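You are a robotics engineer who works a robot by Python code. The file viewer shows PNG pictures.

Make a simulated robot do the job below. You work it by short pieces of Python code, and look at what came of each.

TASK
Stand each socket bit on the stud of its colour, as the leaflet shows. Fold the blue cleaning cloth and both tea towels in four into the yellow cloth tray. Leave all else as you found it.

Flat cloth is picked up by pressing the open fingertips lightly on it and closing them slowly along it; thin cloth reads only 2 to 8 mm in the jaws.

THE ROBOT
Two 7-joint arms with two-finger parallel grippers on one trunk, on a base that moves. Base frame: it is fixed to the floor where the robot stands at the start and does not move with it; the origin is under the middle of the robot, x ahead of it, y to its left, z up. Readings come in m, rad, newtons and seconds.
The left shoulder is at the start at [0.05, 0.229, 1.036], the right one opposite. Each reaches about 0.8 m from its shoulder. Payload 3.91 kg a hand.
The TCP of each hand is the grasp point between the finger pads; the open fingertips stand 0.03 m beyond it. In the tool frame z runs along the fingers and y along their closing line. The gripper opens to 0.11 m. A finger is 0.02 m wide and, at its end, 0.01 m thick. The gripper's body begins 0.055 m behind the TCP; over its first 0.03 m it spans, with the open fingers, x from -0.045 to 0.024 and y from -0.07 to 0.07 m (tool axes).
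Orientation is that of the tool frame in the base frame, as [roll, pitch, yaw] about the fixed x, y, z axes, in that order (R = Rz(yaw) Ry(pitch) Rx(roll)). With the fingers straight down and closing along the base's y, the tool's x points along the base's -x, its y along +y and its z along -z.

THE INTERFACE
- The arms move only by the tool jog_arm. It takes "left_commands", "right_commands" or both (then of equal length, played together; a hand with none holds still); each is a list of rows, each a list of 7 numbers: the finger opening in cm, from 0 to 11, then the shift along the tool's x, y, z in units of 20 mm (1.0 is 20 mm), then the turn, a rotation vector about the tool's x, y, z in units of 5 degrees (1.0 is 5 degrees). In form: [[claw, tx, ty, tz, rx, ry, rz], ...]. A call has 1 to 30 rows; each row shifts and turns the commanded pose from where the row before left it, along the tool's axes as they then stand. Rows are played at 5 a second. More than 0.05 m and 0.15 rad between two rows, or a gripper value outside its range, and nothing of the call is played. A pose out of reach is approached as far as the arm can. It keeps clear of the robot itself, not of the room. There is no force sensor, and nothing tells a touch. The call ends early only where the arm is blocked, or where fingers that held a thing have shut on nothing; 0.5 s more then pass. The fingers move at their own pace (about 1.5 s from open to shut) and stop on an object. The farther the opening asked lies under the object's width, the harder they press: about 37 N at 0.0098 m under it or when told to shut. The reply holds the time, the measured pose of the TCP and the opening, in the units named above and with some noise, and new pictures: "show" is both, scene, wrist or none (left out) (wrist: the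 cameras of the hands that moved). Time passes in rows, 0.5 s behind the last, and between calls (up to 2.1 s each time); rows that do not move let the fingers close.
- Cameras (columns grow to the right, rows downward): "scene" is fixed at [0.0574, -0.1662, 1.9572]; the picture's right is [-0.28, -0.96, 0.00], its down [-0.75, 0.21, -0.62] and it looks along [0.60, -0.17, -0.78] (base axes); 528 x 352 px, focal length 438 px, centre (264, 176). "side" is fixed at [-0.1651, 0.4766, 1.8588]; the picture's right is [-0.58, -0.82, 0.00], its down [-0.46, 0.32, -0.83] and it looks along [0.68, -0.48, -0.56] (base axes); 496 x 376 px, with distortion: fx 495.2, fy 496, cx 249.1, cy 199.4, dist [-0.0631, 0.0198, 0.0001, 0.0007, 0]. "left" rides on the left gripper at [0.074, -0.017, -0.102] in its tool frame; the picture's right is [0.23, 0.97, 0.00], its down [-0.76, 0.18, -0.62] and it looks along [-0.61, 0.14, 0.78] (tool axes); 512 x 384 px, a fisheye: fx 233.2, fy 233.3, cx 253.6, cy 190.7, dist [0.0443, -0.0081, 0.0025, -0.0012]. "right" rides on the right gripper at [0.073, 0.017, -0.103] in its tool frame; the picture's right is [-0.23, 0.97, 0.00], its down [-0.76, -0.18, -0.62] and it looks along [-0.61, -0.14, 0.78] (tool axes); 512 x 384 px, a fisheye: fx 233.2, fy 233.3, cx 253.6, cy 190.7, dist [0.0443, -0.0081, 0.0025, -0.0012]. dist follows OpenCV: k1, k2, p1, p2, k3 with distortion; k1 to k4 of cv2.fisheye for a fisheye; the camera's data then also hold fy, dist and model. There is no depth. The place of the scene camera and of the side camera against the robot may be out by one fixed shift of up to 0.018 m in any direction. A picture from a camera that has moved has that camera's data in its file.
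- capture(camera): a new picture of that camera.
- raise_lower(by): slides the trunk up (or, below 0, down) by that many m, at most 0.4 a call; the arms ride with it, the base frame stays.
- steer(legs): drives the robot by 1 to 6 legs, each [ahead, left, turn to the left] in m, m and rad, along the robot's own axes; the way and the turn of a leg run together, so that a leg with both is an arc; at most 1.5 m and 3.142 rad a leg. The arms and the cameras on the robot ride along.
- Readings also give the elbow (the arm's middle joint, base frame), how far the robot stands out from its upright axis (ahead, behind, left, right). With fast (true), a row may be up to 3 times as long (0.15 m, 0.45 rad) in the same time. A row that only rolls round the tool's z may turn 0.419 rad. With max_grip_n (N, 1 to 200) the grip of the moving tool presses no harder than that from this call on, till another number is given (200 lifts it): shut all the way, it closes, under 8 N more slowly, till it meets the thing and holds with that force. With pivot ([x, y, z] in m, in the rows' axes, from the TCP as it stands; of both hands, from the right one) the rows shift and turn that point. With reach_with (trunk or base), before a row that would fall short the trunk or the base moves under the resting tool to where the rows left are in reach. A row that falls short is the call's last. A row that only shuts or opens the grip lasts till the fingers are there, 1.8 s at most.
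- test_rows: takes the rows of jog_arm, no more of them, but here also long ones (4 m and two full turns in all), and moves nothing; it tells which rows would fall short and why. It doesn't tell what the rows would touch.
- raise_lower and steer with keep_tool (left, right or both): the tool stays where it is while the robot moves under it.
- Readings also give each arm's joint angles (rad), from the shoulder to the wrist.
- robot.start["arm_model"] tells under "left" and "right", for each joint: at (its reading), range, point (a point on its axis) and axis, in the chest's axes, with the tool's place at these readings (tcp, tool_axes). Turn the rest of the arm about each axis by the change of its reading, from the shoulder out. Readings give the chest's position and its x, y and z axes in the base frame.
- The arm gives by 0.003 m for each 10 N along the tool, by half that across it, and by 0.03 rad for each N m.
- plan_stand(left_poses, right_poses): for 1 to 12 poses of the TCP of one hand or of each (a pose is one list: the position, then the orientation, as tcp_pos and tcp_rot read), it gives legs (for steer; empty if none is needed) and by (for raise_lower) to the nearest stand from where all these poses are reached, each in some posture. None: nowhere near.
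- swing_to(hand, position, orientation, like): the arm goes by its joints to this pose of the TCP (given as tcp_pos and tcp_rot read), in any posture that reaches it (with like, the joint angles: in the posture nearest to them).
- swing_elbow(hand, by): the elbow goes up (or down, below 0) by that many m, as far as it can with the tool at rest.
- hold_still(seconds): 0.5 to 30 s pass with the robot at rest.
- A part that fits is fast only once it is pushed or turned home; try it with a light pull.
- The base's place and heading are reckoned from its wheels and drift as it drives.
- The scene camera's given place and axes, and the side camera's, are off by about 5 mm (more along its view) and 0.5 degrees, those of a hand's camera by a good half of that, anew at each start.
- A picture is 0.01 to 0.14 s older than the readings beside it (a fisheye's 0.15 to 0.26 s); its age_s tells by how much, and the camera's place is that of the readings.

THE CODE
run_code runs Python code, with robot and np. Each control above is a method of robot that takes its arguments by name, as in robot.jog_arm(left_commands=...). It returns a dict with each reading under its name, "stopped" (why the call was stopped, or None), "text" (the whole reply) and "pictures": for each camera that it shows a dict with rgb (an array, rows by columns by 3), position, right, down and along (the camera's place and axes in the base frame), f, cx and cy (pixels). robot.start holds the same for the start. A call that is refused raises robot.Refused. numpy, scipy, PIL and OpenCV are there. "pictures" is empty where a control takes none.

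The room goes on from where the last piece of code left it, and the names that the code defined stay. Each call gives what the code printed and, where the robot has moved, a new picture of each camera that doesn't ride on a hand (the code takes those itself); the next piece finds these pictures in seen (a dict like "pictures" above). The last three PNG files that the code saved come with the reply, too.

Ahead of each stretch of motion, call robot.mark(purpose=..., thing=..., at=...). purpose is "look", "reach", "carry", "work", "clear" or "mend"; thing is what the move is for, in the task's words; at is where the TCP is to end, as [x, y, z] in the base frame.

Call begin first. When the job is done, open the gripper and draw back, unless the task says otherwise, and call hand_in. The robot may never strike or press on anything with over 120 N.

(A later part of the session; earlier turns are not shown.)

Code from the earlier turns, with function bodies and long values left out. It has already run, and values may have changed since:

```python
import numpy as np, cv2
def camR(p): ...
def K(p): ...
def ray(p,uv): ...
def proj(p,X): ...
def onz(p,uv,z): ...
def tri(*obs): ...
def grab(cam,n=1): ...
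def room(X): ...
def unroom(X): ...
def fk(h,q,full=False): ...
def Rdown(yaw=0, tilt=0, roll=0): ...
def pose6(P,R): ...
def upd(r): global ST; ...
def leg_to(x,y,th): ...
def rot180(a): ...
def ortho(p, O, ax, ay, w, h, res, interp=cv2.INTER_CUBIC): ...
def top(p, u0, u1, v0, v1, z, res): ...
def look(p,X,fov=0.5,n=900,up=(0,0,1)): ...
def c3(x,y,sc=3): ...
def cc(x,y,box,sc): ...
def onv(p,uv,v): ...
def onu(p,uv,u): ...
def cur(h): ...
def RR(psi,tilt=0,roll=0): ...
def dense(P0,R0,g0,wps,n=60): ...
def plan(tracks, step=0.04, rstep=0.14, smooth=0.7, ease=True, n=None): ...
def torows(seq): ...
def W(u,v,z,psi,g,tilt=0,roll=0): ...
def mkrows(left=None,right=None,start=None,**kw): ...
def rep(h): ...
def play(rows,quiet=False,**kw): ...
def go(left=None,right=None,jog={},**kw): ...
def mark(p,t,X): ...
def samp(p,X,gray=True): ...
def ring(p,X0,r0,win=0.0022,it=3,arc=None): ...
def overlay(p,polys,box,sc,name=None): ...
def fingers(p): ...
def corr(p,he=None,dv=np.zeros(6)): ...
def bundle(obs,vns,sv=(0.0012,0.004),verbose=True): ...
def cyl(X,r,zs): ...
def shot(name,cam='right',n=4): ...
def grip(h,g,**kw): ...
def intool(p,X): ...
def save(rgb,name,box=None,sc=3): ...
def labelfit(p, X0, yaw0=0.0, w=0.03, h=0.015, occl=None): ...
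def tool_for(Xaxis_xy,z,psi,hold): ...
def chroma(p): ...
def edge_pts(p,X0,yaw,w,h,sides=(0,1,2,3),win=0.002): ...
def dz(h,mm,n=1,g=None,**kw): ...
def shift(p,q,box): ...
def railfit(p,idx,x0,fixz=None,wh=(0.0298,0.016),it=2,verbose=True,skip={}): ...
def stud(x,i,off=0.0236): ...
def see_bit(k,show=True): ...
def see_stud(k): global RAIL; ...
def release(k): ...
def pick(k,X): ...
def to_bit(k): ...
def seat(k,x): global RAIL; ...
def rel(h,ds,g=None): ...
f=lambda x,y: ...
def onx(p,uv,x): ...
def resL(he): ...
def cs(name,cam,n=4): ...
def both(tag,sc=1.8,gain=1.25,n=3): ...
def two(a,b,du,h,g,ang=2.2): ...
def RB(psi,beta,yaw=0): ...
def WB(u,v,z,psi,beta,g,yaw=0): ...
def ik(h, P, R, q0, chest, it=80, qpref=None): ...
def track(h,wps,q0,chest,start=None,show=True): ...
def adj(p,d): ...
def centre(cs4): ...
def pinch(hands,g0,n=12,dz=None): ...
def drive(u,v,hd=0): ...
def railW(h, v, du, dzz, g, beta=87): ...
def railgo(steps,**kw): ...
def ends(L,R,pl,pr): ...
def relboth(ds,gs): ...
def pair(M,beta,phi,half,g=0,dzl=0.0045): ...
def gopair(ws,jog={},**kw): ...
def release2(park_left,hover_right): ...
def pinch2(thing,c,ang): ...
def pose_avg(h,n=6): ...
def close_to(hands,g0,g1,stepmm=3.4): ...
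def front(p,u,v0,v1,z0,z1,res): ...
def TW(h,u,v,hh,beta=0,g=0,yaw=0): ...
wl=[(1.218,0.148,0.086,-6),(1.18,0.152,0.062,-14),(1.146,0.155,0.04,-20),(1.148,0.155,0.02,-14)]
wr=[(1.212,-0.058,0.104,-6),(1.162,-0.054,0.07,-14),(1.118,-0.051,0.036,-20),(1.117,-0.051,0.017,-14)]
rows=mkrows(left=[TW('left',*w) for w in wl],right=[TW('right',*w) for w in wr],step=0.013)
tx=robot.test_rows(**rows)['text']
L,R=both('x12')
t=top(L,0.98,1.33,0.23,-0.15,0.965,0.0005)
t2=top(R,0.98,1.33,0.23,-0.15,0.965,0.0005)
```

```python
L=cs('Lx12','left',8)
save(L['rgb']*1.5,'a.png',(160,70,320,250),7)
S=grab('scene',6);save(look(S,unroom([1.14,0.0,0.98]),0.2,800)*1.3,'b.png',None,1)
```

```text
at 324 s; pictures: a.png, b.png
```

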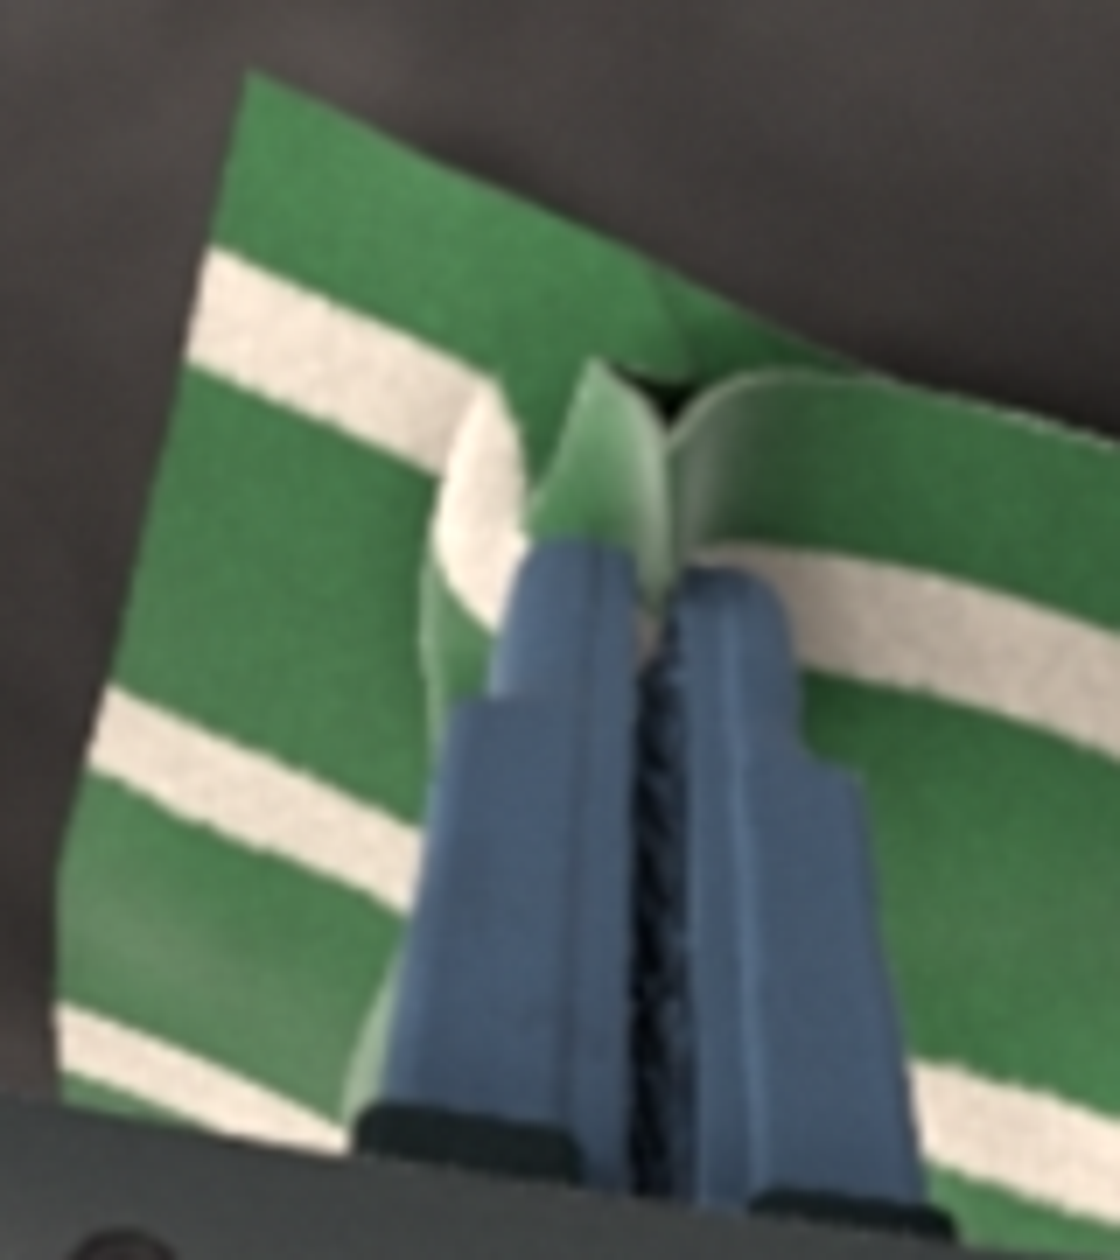

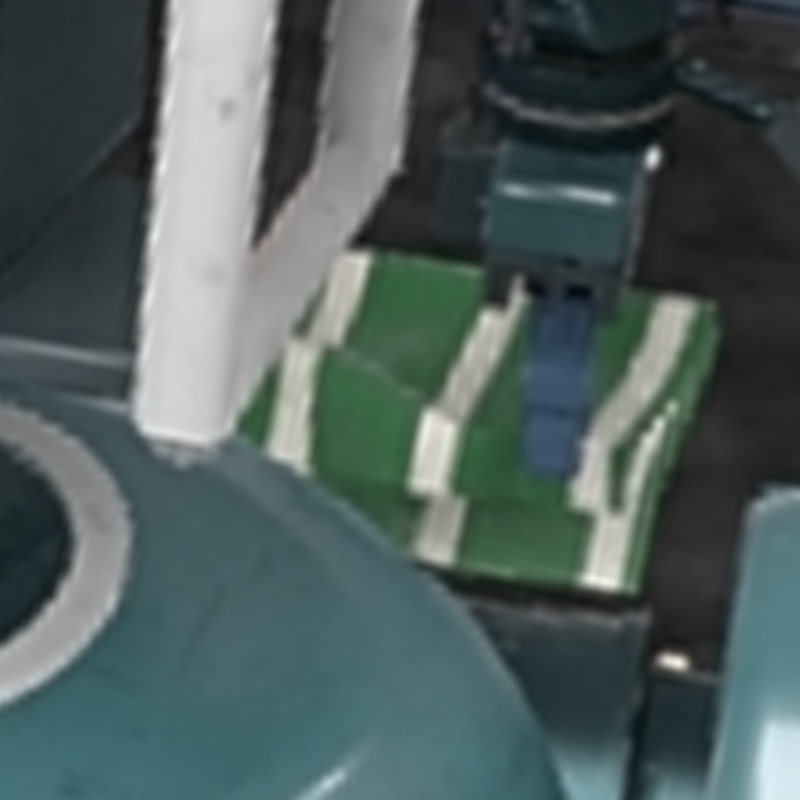

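```python
mark('work','green tea towel',[1.155,0.155,1.03])
wl=[(1.149,0.155,0.04,-26),(1.137,0.156,0.047,-42)]
wr=[(1.117,-0.052,0.022,-20),(1.113,-0.052,0.026,-28)]
rows=mkrows(left=[TW('left',*w) for w in wl],right=[TW('right',*w) for w in wr],step=0.013)
print(len(rows['left_commands']));tx=robot.test_rows(**rows)['text'];print(tx)
if tx.startswith('every'): play(rows)
```

```text
5
every row is in reach
left [1.1573 0.1564 1.0354] psi -90.3 tilt -0.11 roll -39.51 gap 0.0026 q [1.532, -0.077, -2.159, 0.304, -0.792, 2.021, 1.923] elb [0.99 0.23 1.23] chest z 1.2548
right [ 1.1268 -0.0514  1.0136] psi 89.9 tilt 0.00 roll 27.99 gap 0.0022 q [1.597, 0.244, -1.902, 1.038, -1.042, 1.663, 2.314] elb [ 0.99 -0.24  1.26] chest z 1.2548
at 326 s; pictures: scene, side
```

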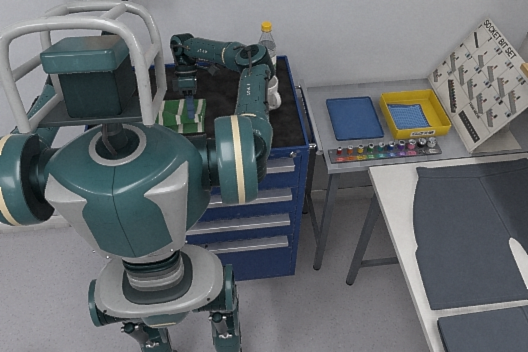

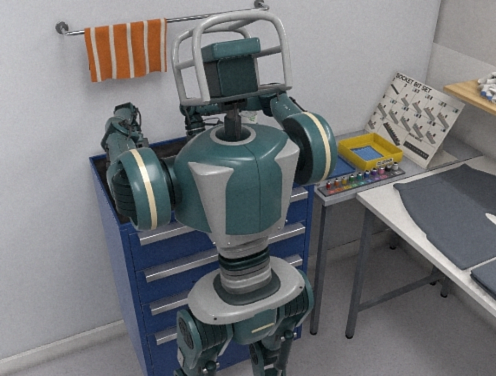

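```python
L,R=both('x13')
```

```text
at 326 s; pictures: a.png, b.png
```

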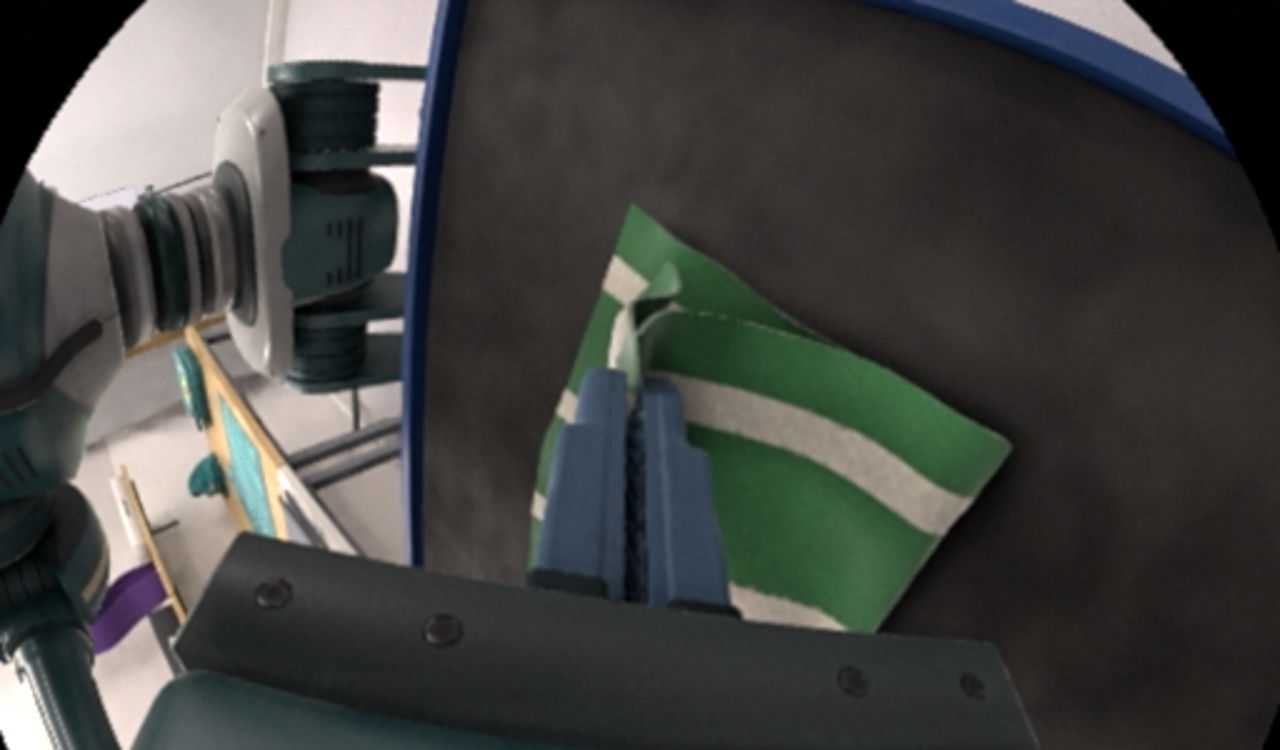

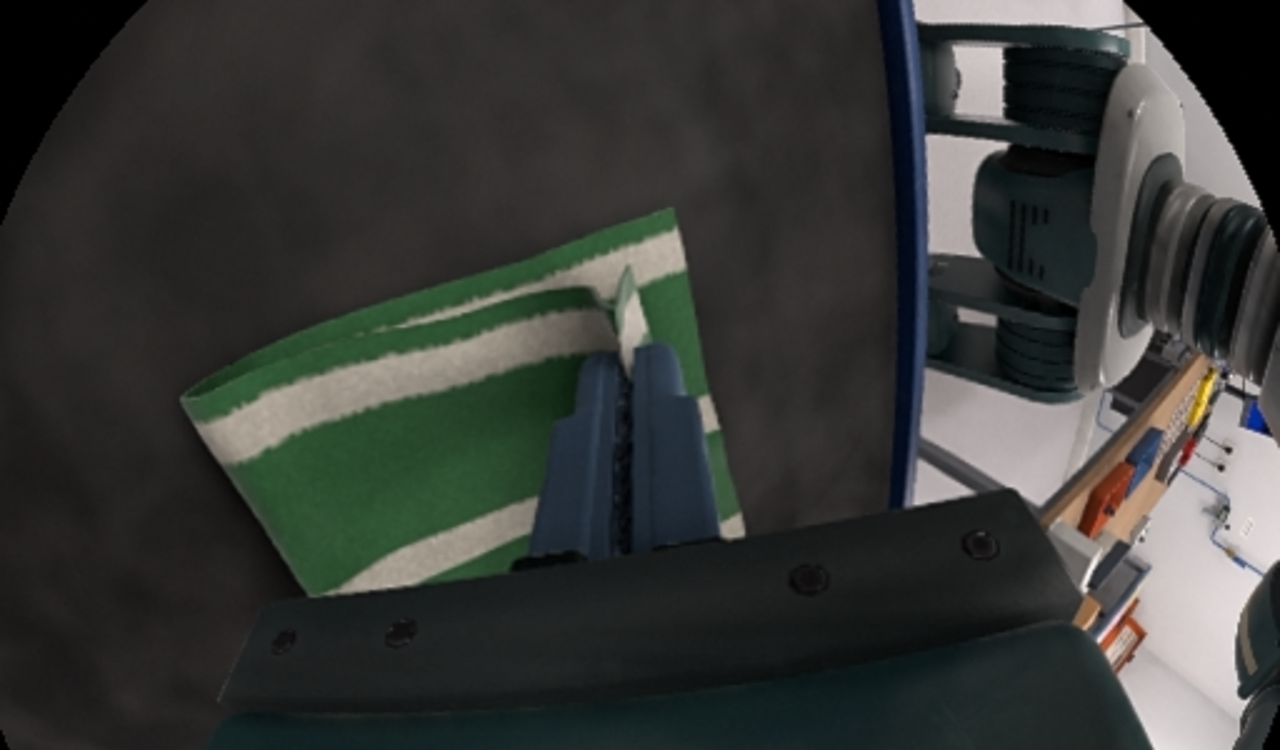

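```python
wl=[(1.142,0.155,0.028,-38),(1.156,0.154,0.013,-28),(1.16,0.154,0.006,-8)]
wr=[(1.115,-0.053,0.015,-28),(1.121,-0.054,0.009,-20),(1.124,-0.054,0.006,-6)]
rows=mkrows(left=[TW('left',*w) for w in wl],right=[TW('right',*w) for w in wr],step=0.011)
print(len(rows['left_commands']));tx=robot.test_rows(**rows)['text'];print(tx)
if tx.startswith('every'): play(rows)
```

```text
7
every row is in reach
left [1.1629 0.1546 1.0022] psi -89.9 tilt 0.17 roll -7.88 gap 0.0024 q [1.801, 0.255, -2.213, 1.227, -1.018, 1.222, 2.32] elb [0.98 0.34 1.31] chest z 1.2548
right [ 1.1264 -0.0533  0.9971] psi 90.2 tilt 0.11 roll 6.22 gap 0.0022 q [1.686, 0.394, -1.965, 1.452, -1.319, 1.297, 2.559] elb [ 0.98 -0.29  1.28] chest z 1.2548
at 328 s; pictures: scene, side
```

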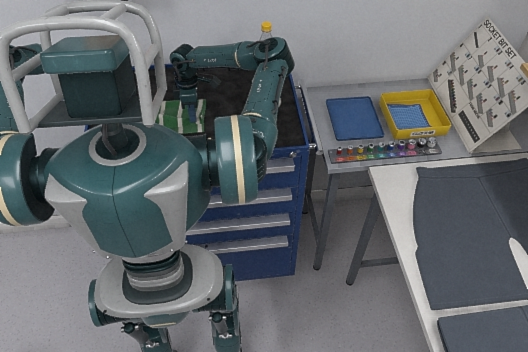

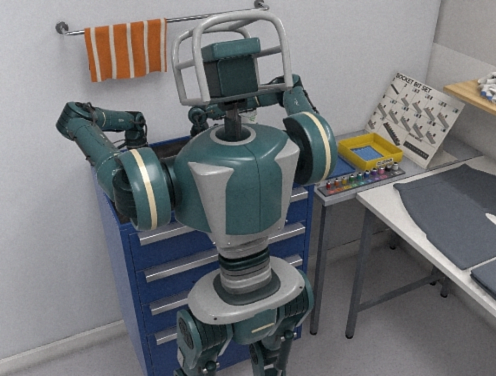

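```python
L,R=both('x14')
t=top(L,0.98,1.33,0.23,-0.15,0.965,0.0005);t2=top(R,0.98,1.33,0.23,-0.15,0.965,0.0005);save(np.hstack([t,t2])*1.25,'c.png',None,1)
```

```text
at 328 s; pictures: a.png, b.png, c.png
```

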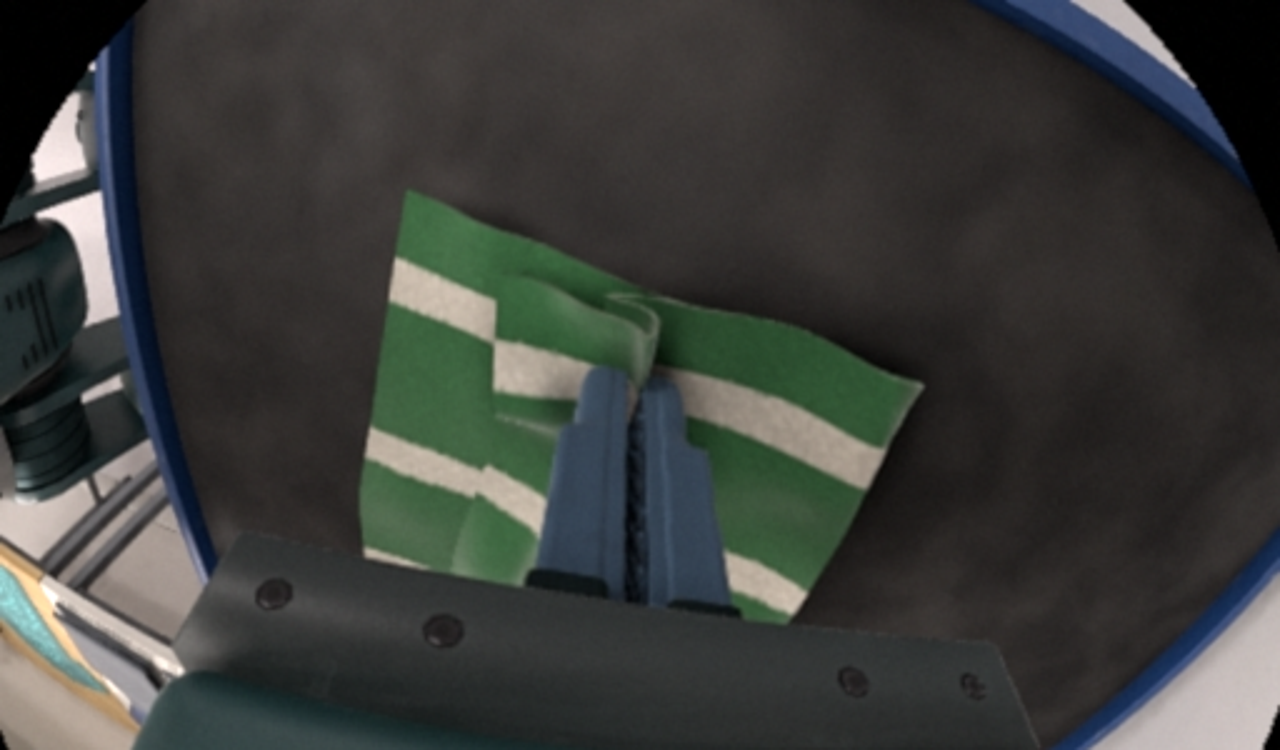

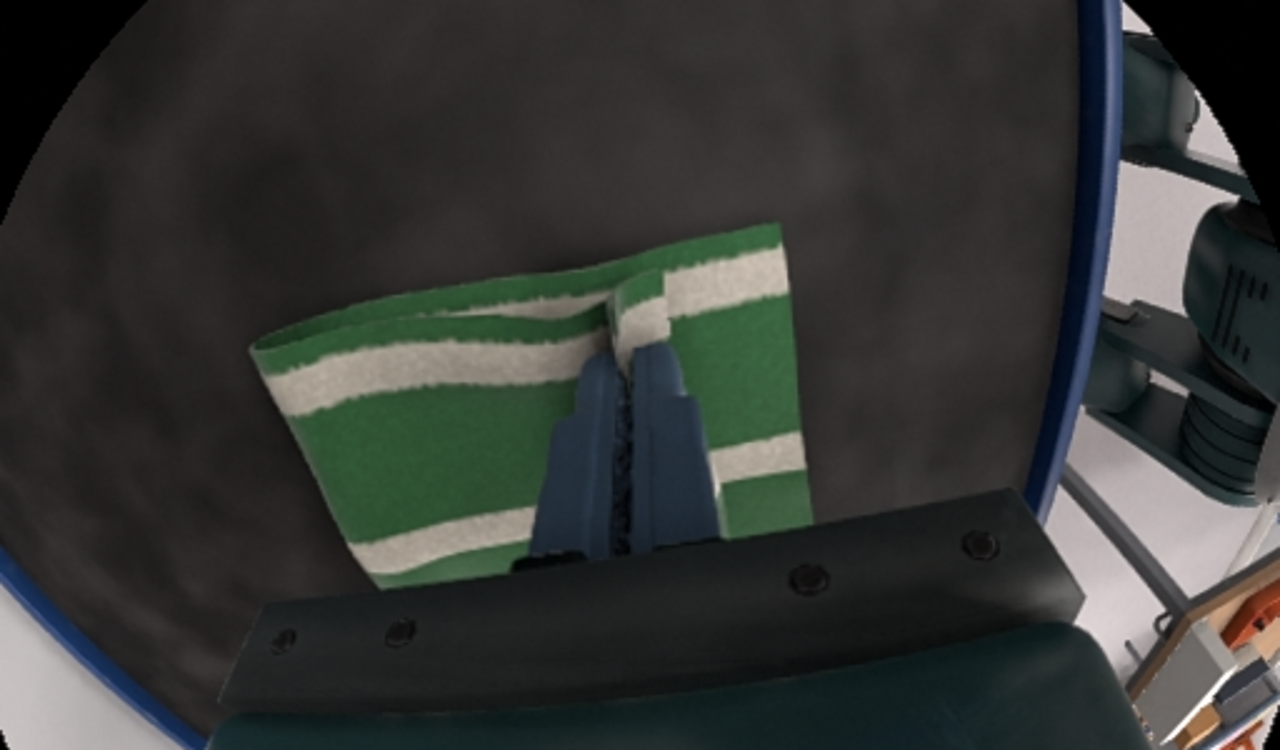

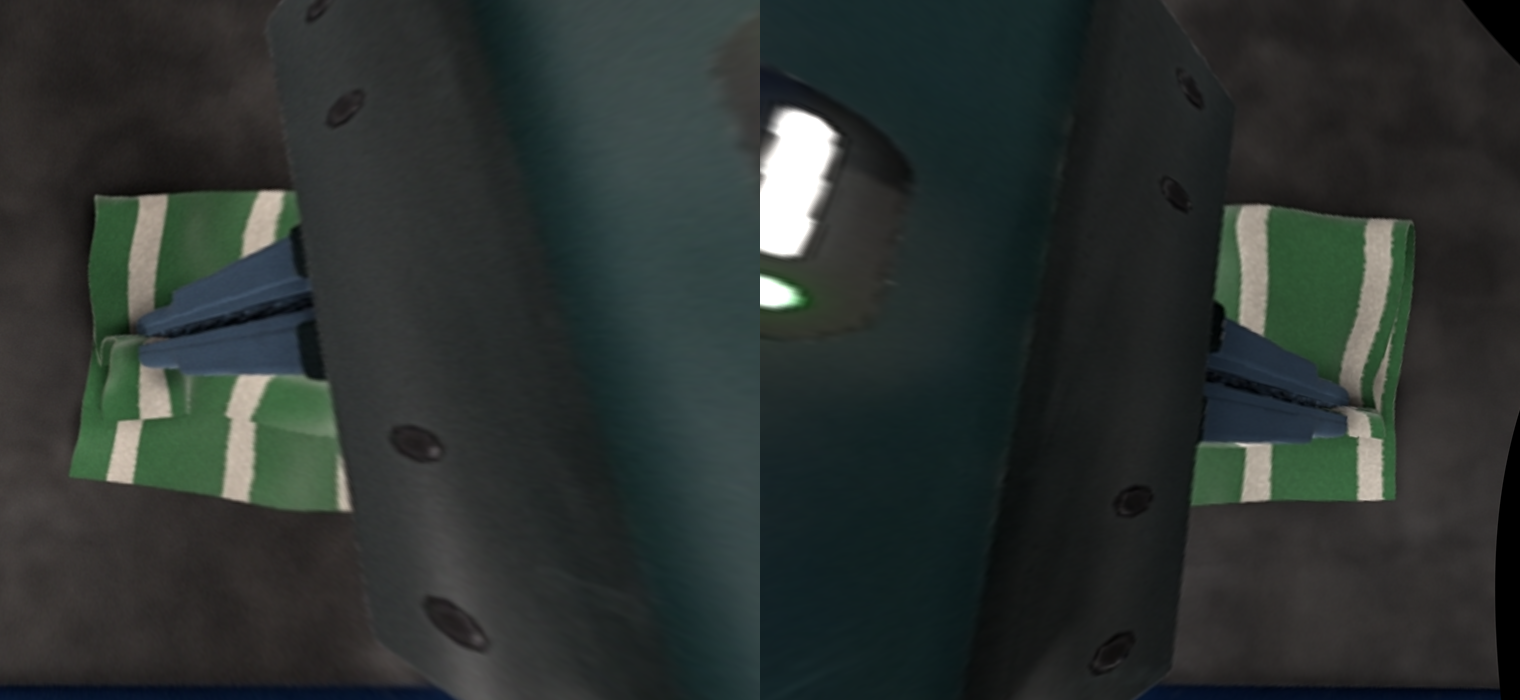

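```python
mark('work','green tea towel',[1.13,0.05,0.992])
wl=[(1.158,0.155,-0.001,0,0),(1.153,0.1555,-0.001,0,0.012),(1.148,0.156,-0.001,0,0.021),(1.143,0.1565,-0.001,0,0.031)]
wr=[(1.122,-0.054,-0.001,0,0),(1.117,-0.054,-0.001,0,0.012),(1.112,-0.054,-0.001,0,0.021),(1.107,-0.054,-0.001,0,0.031)]
r0=mkrows(left=[TW('left',*wl[0])],right=[TW('right',*wr[0])],step=0.006)
r1=mkrows(left=[TW('left',*w) for w in wl[1:]],right=[TW('right',*w) for w in wr[1:]],start={'left':TW('left',*wl[0]),'right':TW('right',*wr[0])},step=0.005,smooth=0.0)
rows={k:r0[k]+r1[k] for k in r0}
print(np.round(rows['left_commands'],2));tx=robot.test_rows(**rows)['text'];print(tx)
```

```text
[[ 0.    0.01 -0.07  0.1  -0.39  0.01  0.01]
 [ 0.    0.03 -0.14  0.19 -0.79  0.02  0.02]
 [ 0.    0.01 -0.08  0.09 -0.39  0.01  0.01]
 [ 0.45  0.01 -0.09  0.    0.    0.    0.  ]
 [ 1.31  0.02 -0.19  0.    0.    0.    0.  ]
 [ 1.99  0.02 -0.19  0.    0.    0.    0.  ]
 [ 2.73  0.02 -0.19  0.    0.    0.    0.  ]
 [ 3.1   0.01 -0.09  0.    0.    0.    0.  ]]
every row is in reach
at 328 s; pictures: scene, side
```

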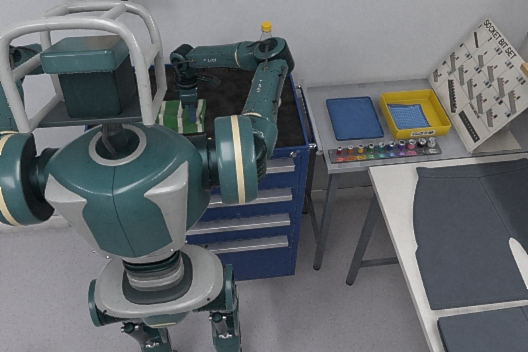

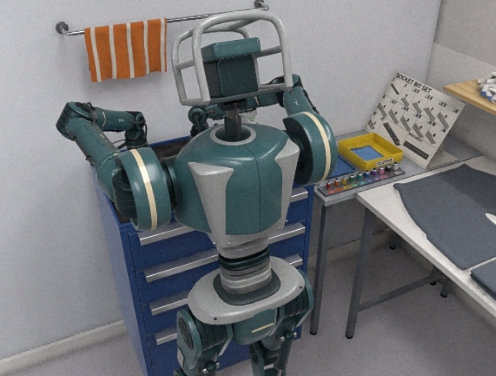

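```python
for k in rows: rows[k][3][0]=1.25; rows[k][4][0]=1.6; rows[k][5][0]=2.1
play(rows)
```

```text
left [1.1415 0.1573 0.9978] psi -90.0 tilt 0.17 roll 0.02 gap 0.0307 q [1.887, 0.319, -2.276, 1.487, -1.161, 1.028, 2.506] elb [0.97 0.36 1.33] chest z 1.2546
right [ 1.1073 -0.0536  0.993 ] psi 90.0 tilt 0.11 roll -0.32 gap 0.0305 q [1.721, 0.449, -2.002, 1.641, -1.456, 1.196, 2.721] elb [ 0.97 -0.3   1.29] chest z 1.2546
at 330 s; pictures: scene, side
```

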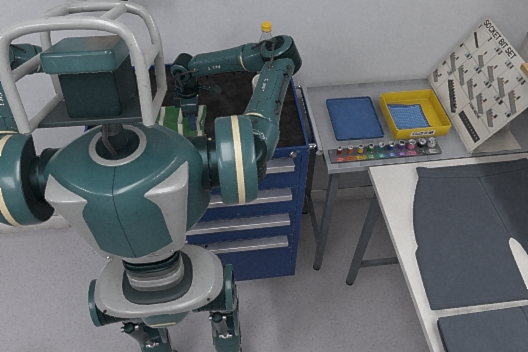

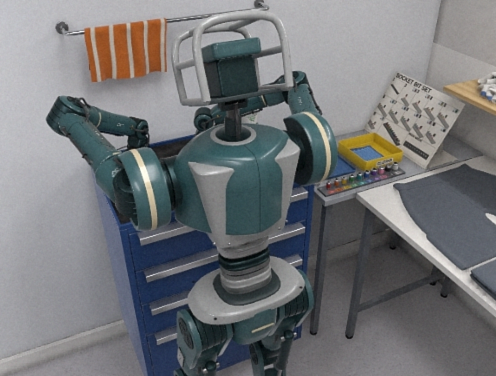

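```python
L,R=both('x15')
t=top(L,0.98,1.33,0.23,-0.15,0.965,0.0005);t2=top(R,0.98,1.33,0.23,-0.15,0.965,0.0005);save(np.hstack([t,t2])*1.25,'c.png',None,1)
```

```text
at 330 s; pictures: a.png, b.png, c.png
```

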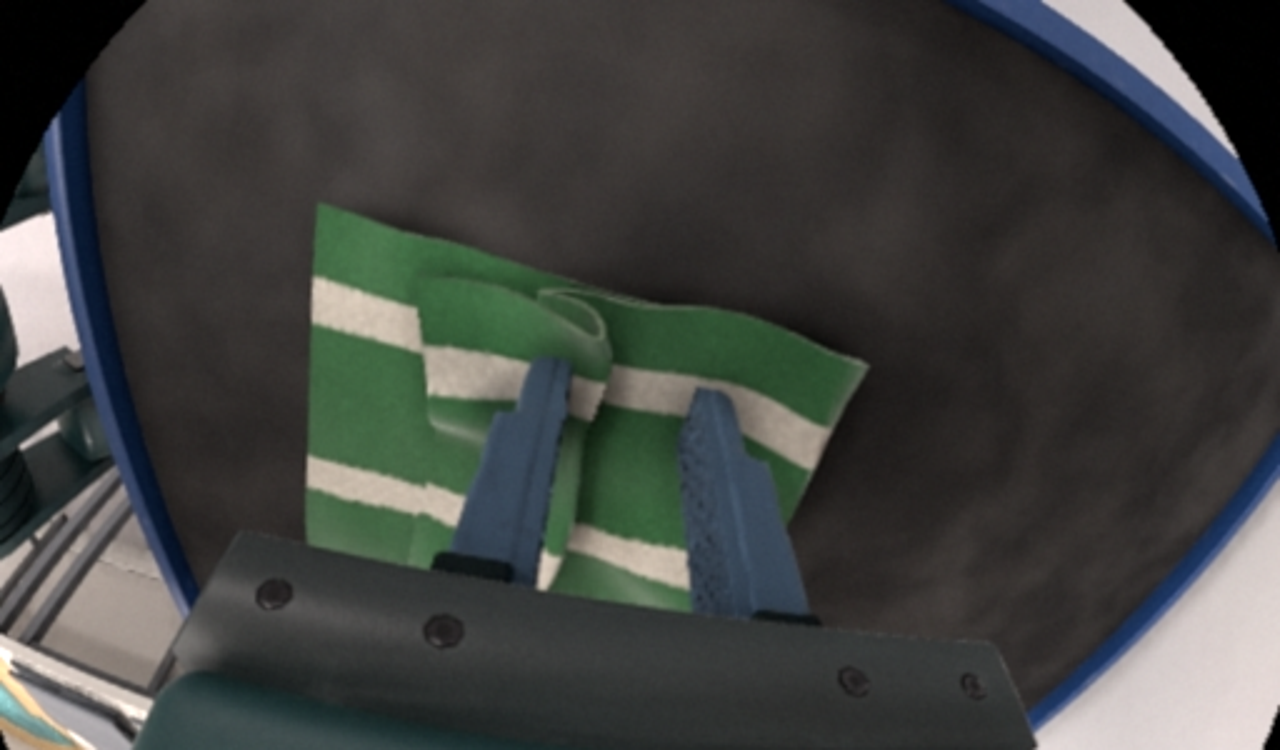

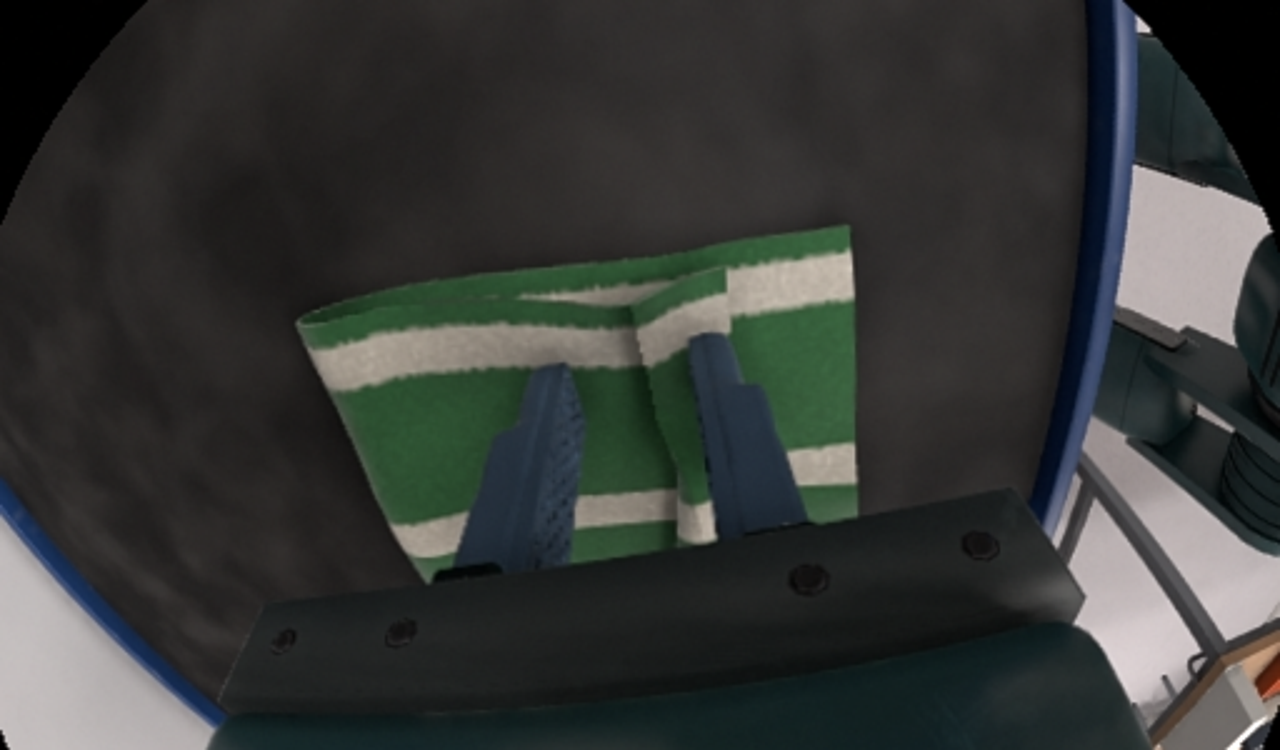

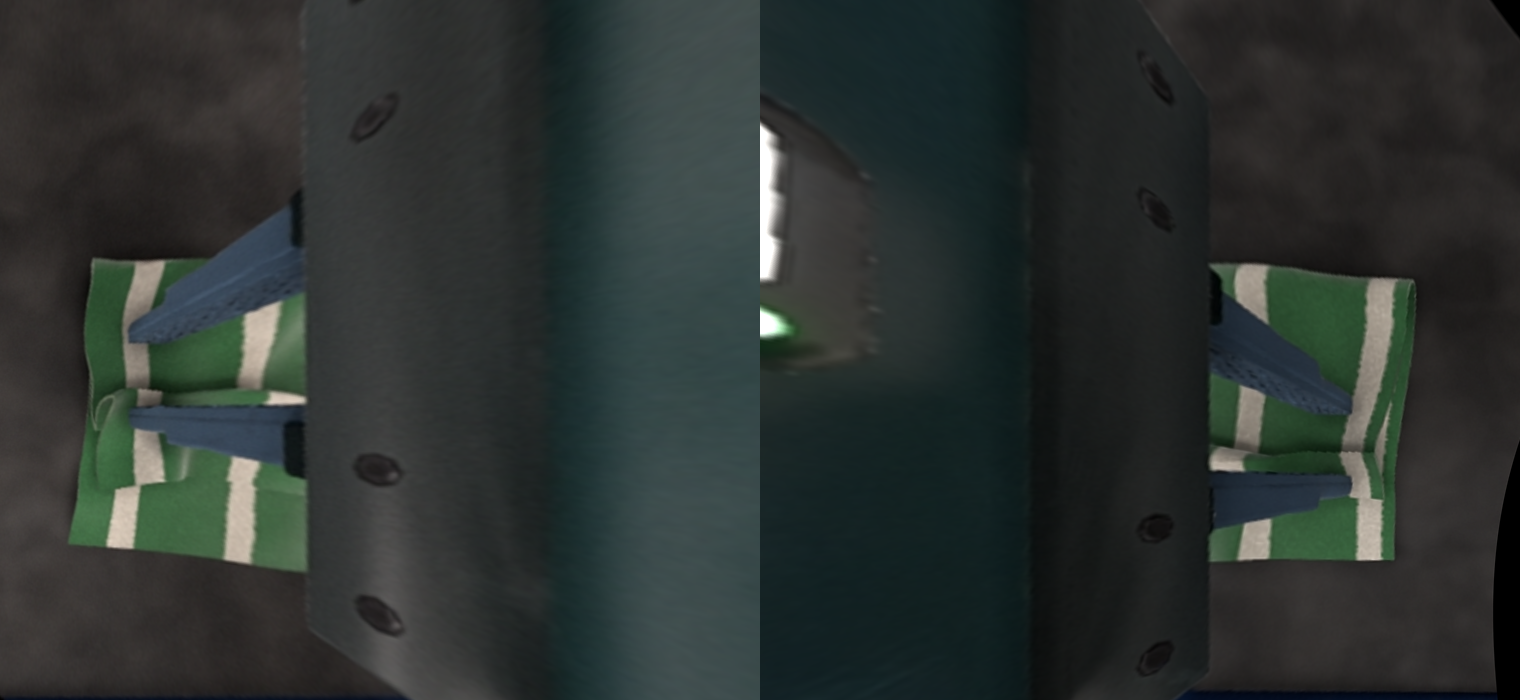

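```python
mark('work','green tea towel',[1.10,0.05,0.997])
play(relboth([(0,0,3),(-1,0,1.7),(-5,0.4,0),(-6,0.5,0),(-6,0.5,0),(-6,0.5,0)],[0.031]*6))
```

```text
left [1.1174 0.1591 1.0006] psi -90.0 tilt 0.06 roll -0.09 gap 0.031 q [1.93, 0.351, -2.293, 1.607, -1.189, 1.0, 2.581] elb [0.97 0.37 1.35] chest z 1.2543
right [ 1.0817 -0.0513  0.9946] psi 90.0 tilt -0.00 roll -0.02 gap 0.0307 q [1.756, 0.466, -2.028, 1.751, -1.466, 1.176, 2.803] elb [ 0.97 -0.31  1.3 ] chest z 1.2543
at 332 s; pictures: scene, side
```

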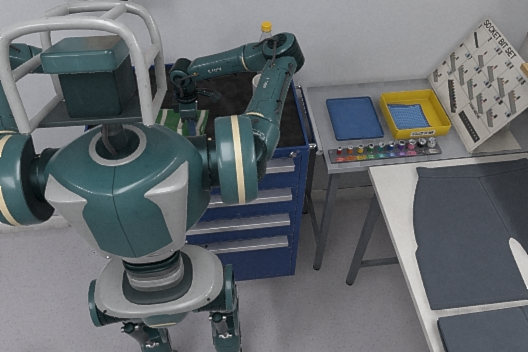

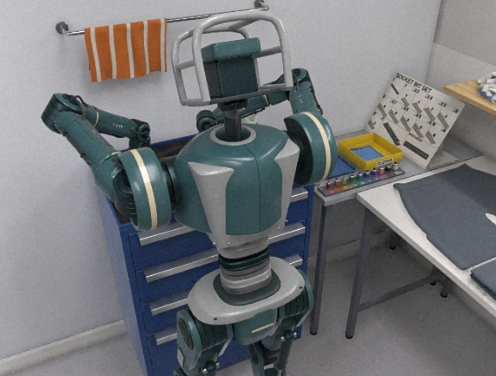

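```python
L,R=both('x16')
t=top(L,0.98,1.33,0.23,-0.15,0.965,0.0005);t2=top(R,0.98,1.33,0.23,-0.15,0.965,0.0005);save(np.hstack([t,t2])*1.25,'c.png',None,1)
```

```text
at 332 s; pictures: a.png, b.png, c.png
```

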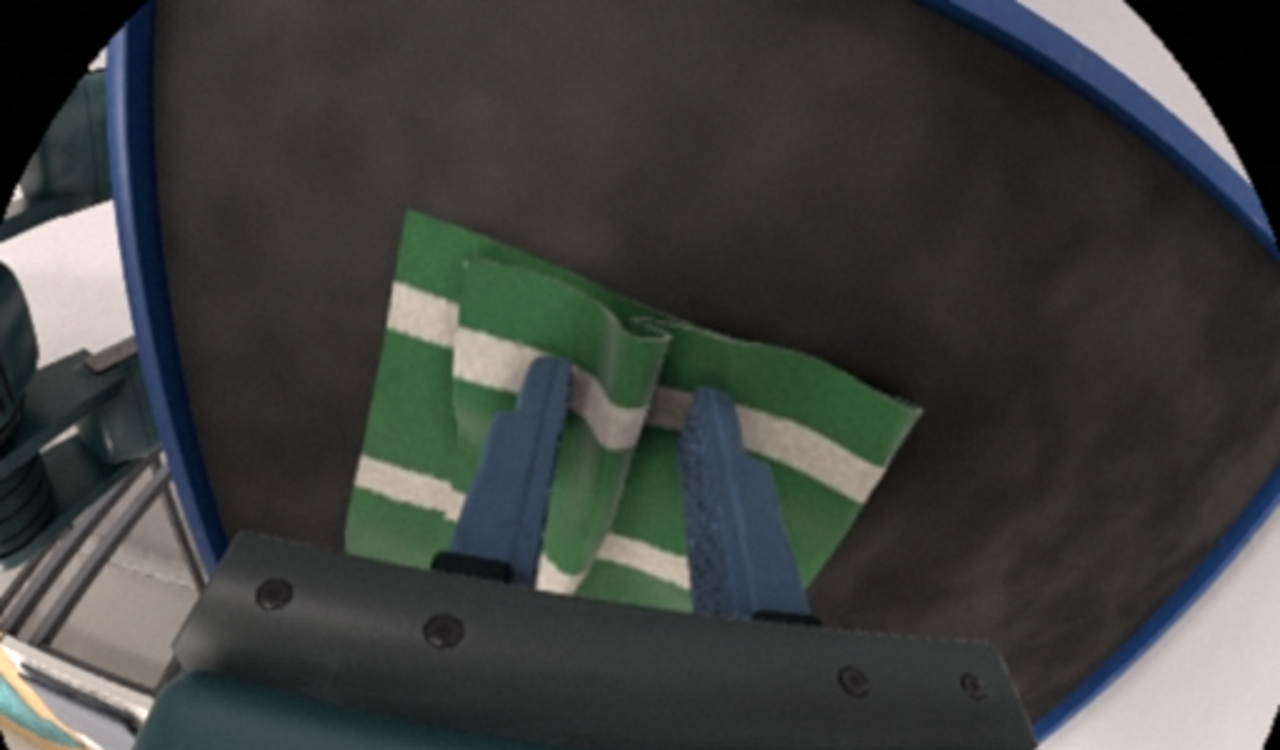

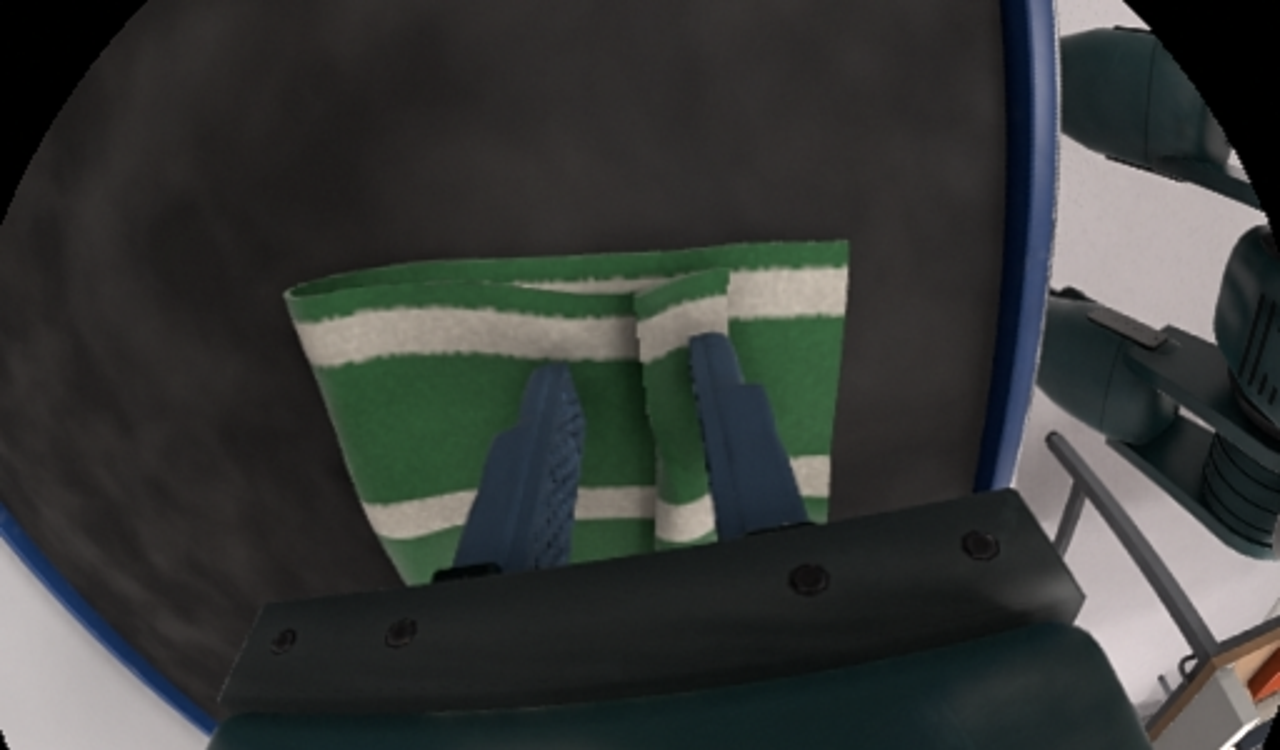

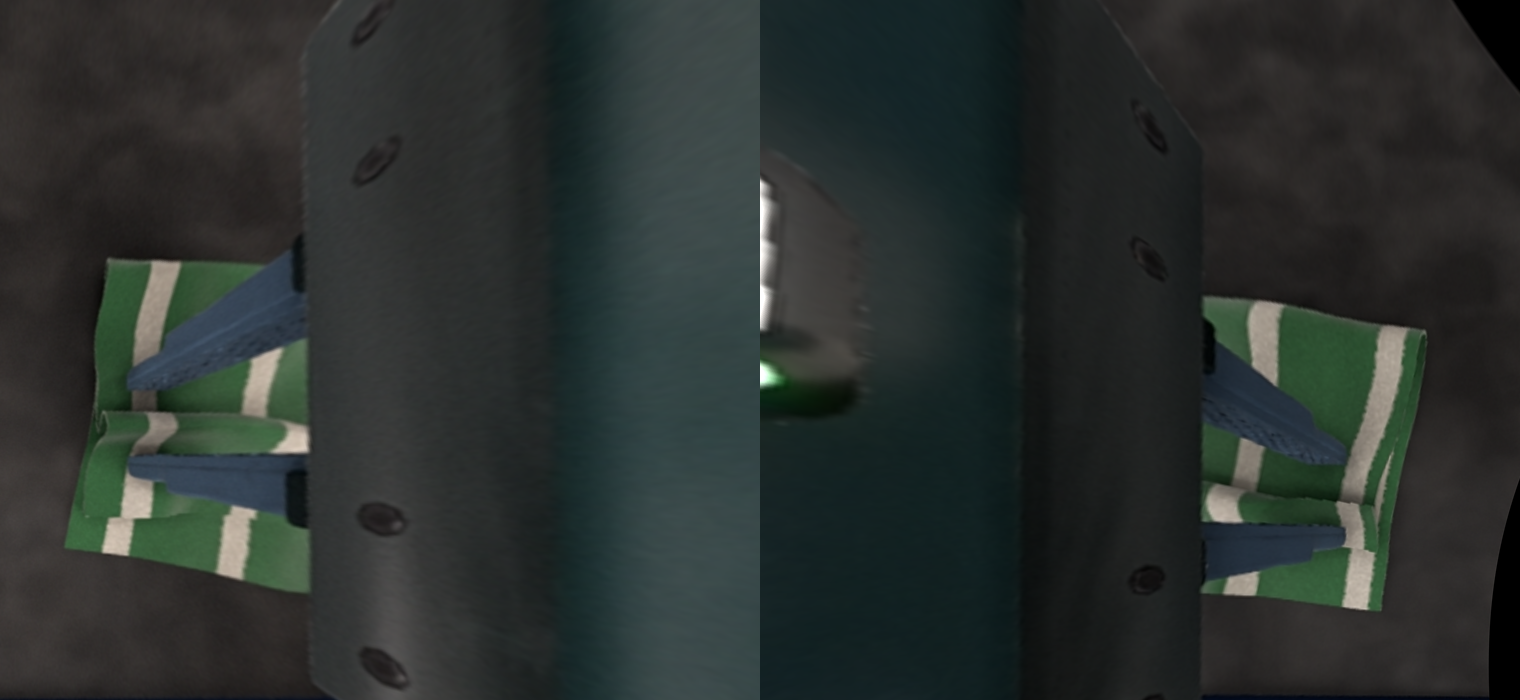

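```python
rl=rel('left',[(0,0,0.3),(-5,0.8,0),(-7,1.2,0),(-7,1.2,0),(-7,1.2,0),(-6,1,0)],0.031)
rr=rel('right',[(0,0,2.6),(-3,0.5,0),(-6,1,0),(-6,1,0),(-6,1,0),(-5,1,0)],0.031)
play({**rl,**rr})
```

```text
left [1.085  0.1647 1.0007] psi -90.0 tilt -0.00 roll -0.09 gap 0.031 q [1.979, 0.391, -2.323, 1.758, -1.237, 0.958, 2.677] elb [0.96 0.38 1.36] chest z 1.2543
right [ 1.0559 -0.0473  0.9969] psi 90.0 tilt 0.11 roll -0.02 gap 0.0307 q [1.772, 0.482, -2.032, 1.852, -1.494, 1.171, 2.892] elb [ 0.97 -0.31  1.3 ] chest z 1.2543
at 333 s; pictures: scene, side
```

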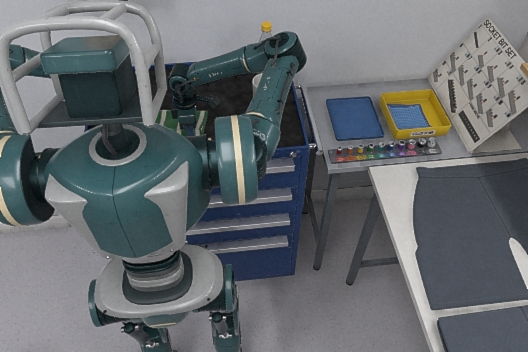

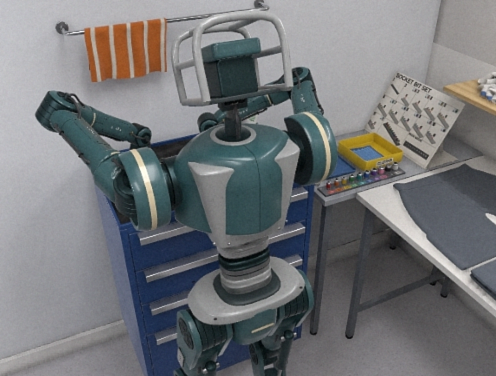

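```python
L,R=both('x17')
t=top(L,0.96,1.26,0.23,-0.15,0.965,0.0005);t2=top(R,0.96,1.26,0.23,-0.15,0.965,0.0005);save(np.hstack([t,t2])*1.25,'c.png',None,1)
```

```text
at 333 s; pictures: a.png, b.png, c.png
```

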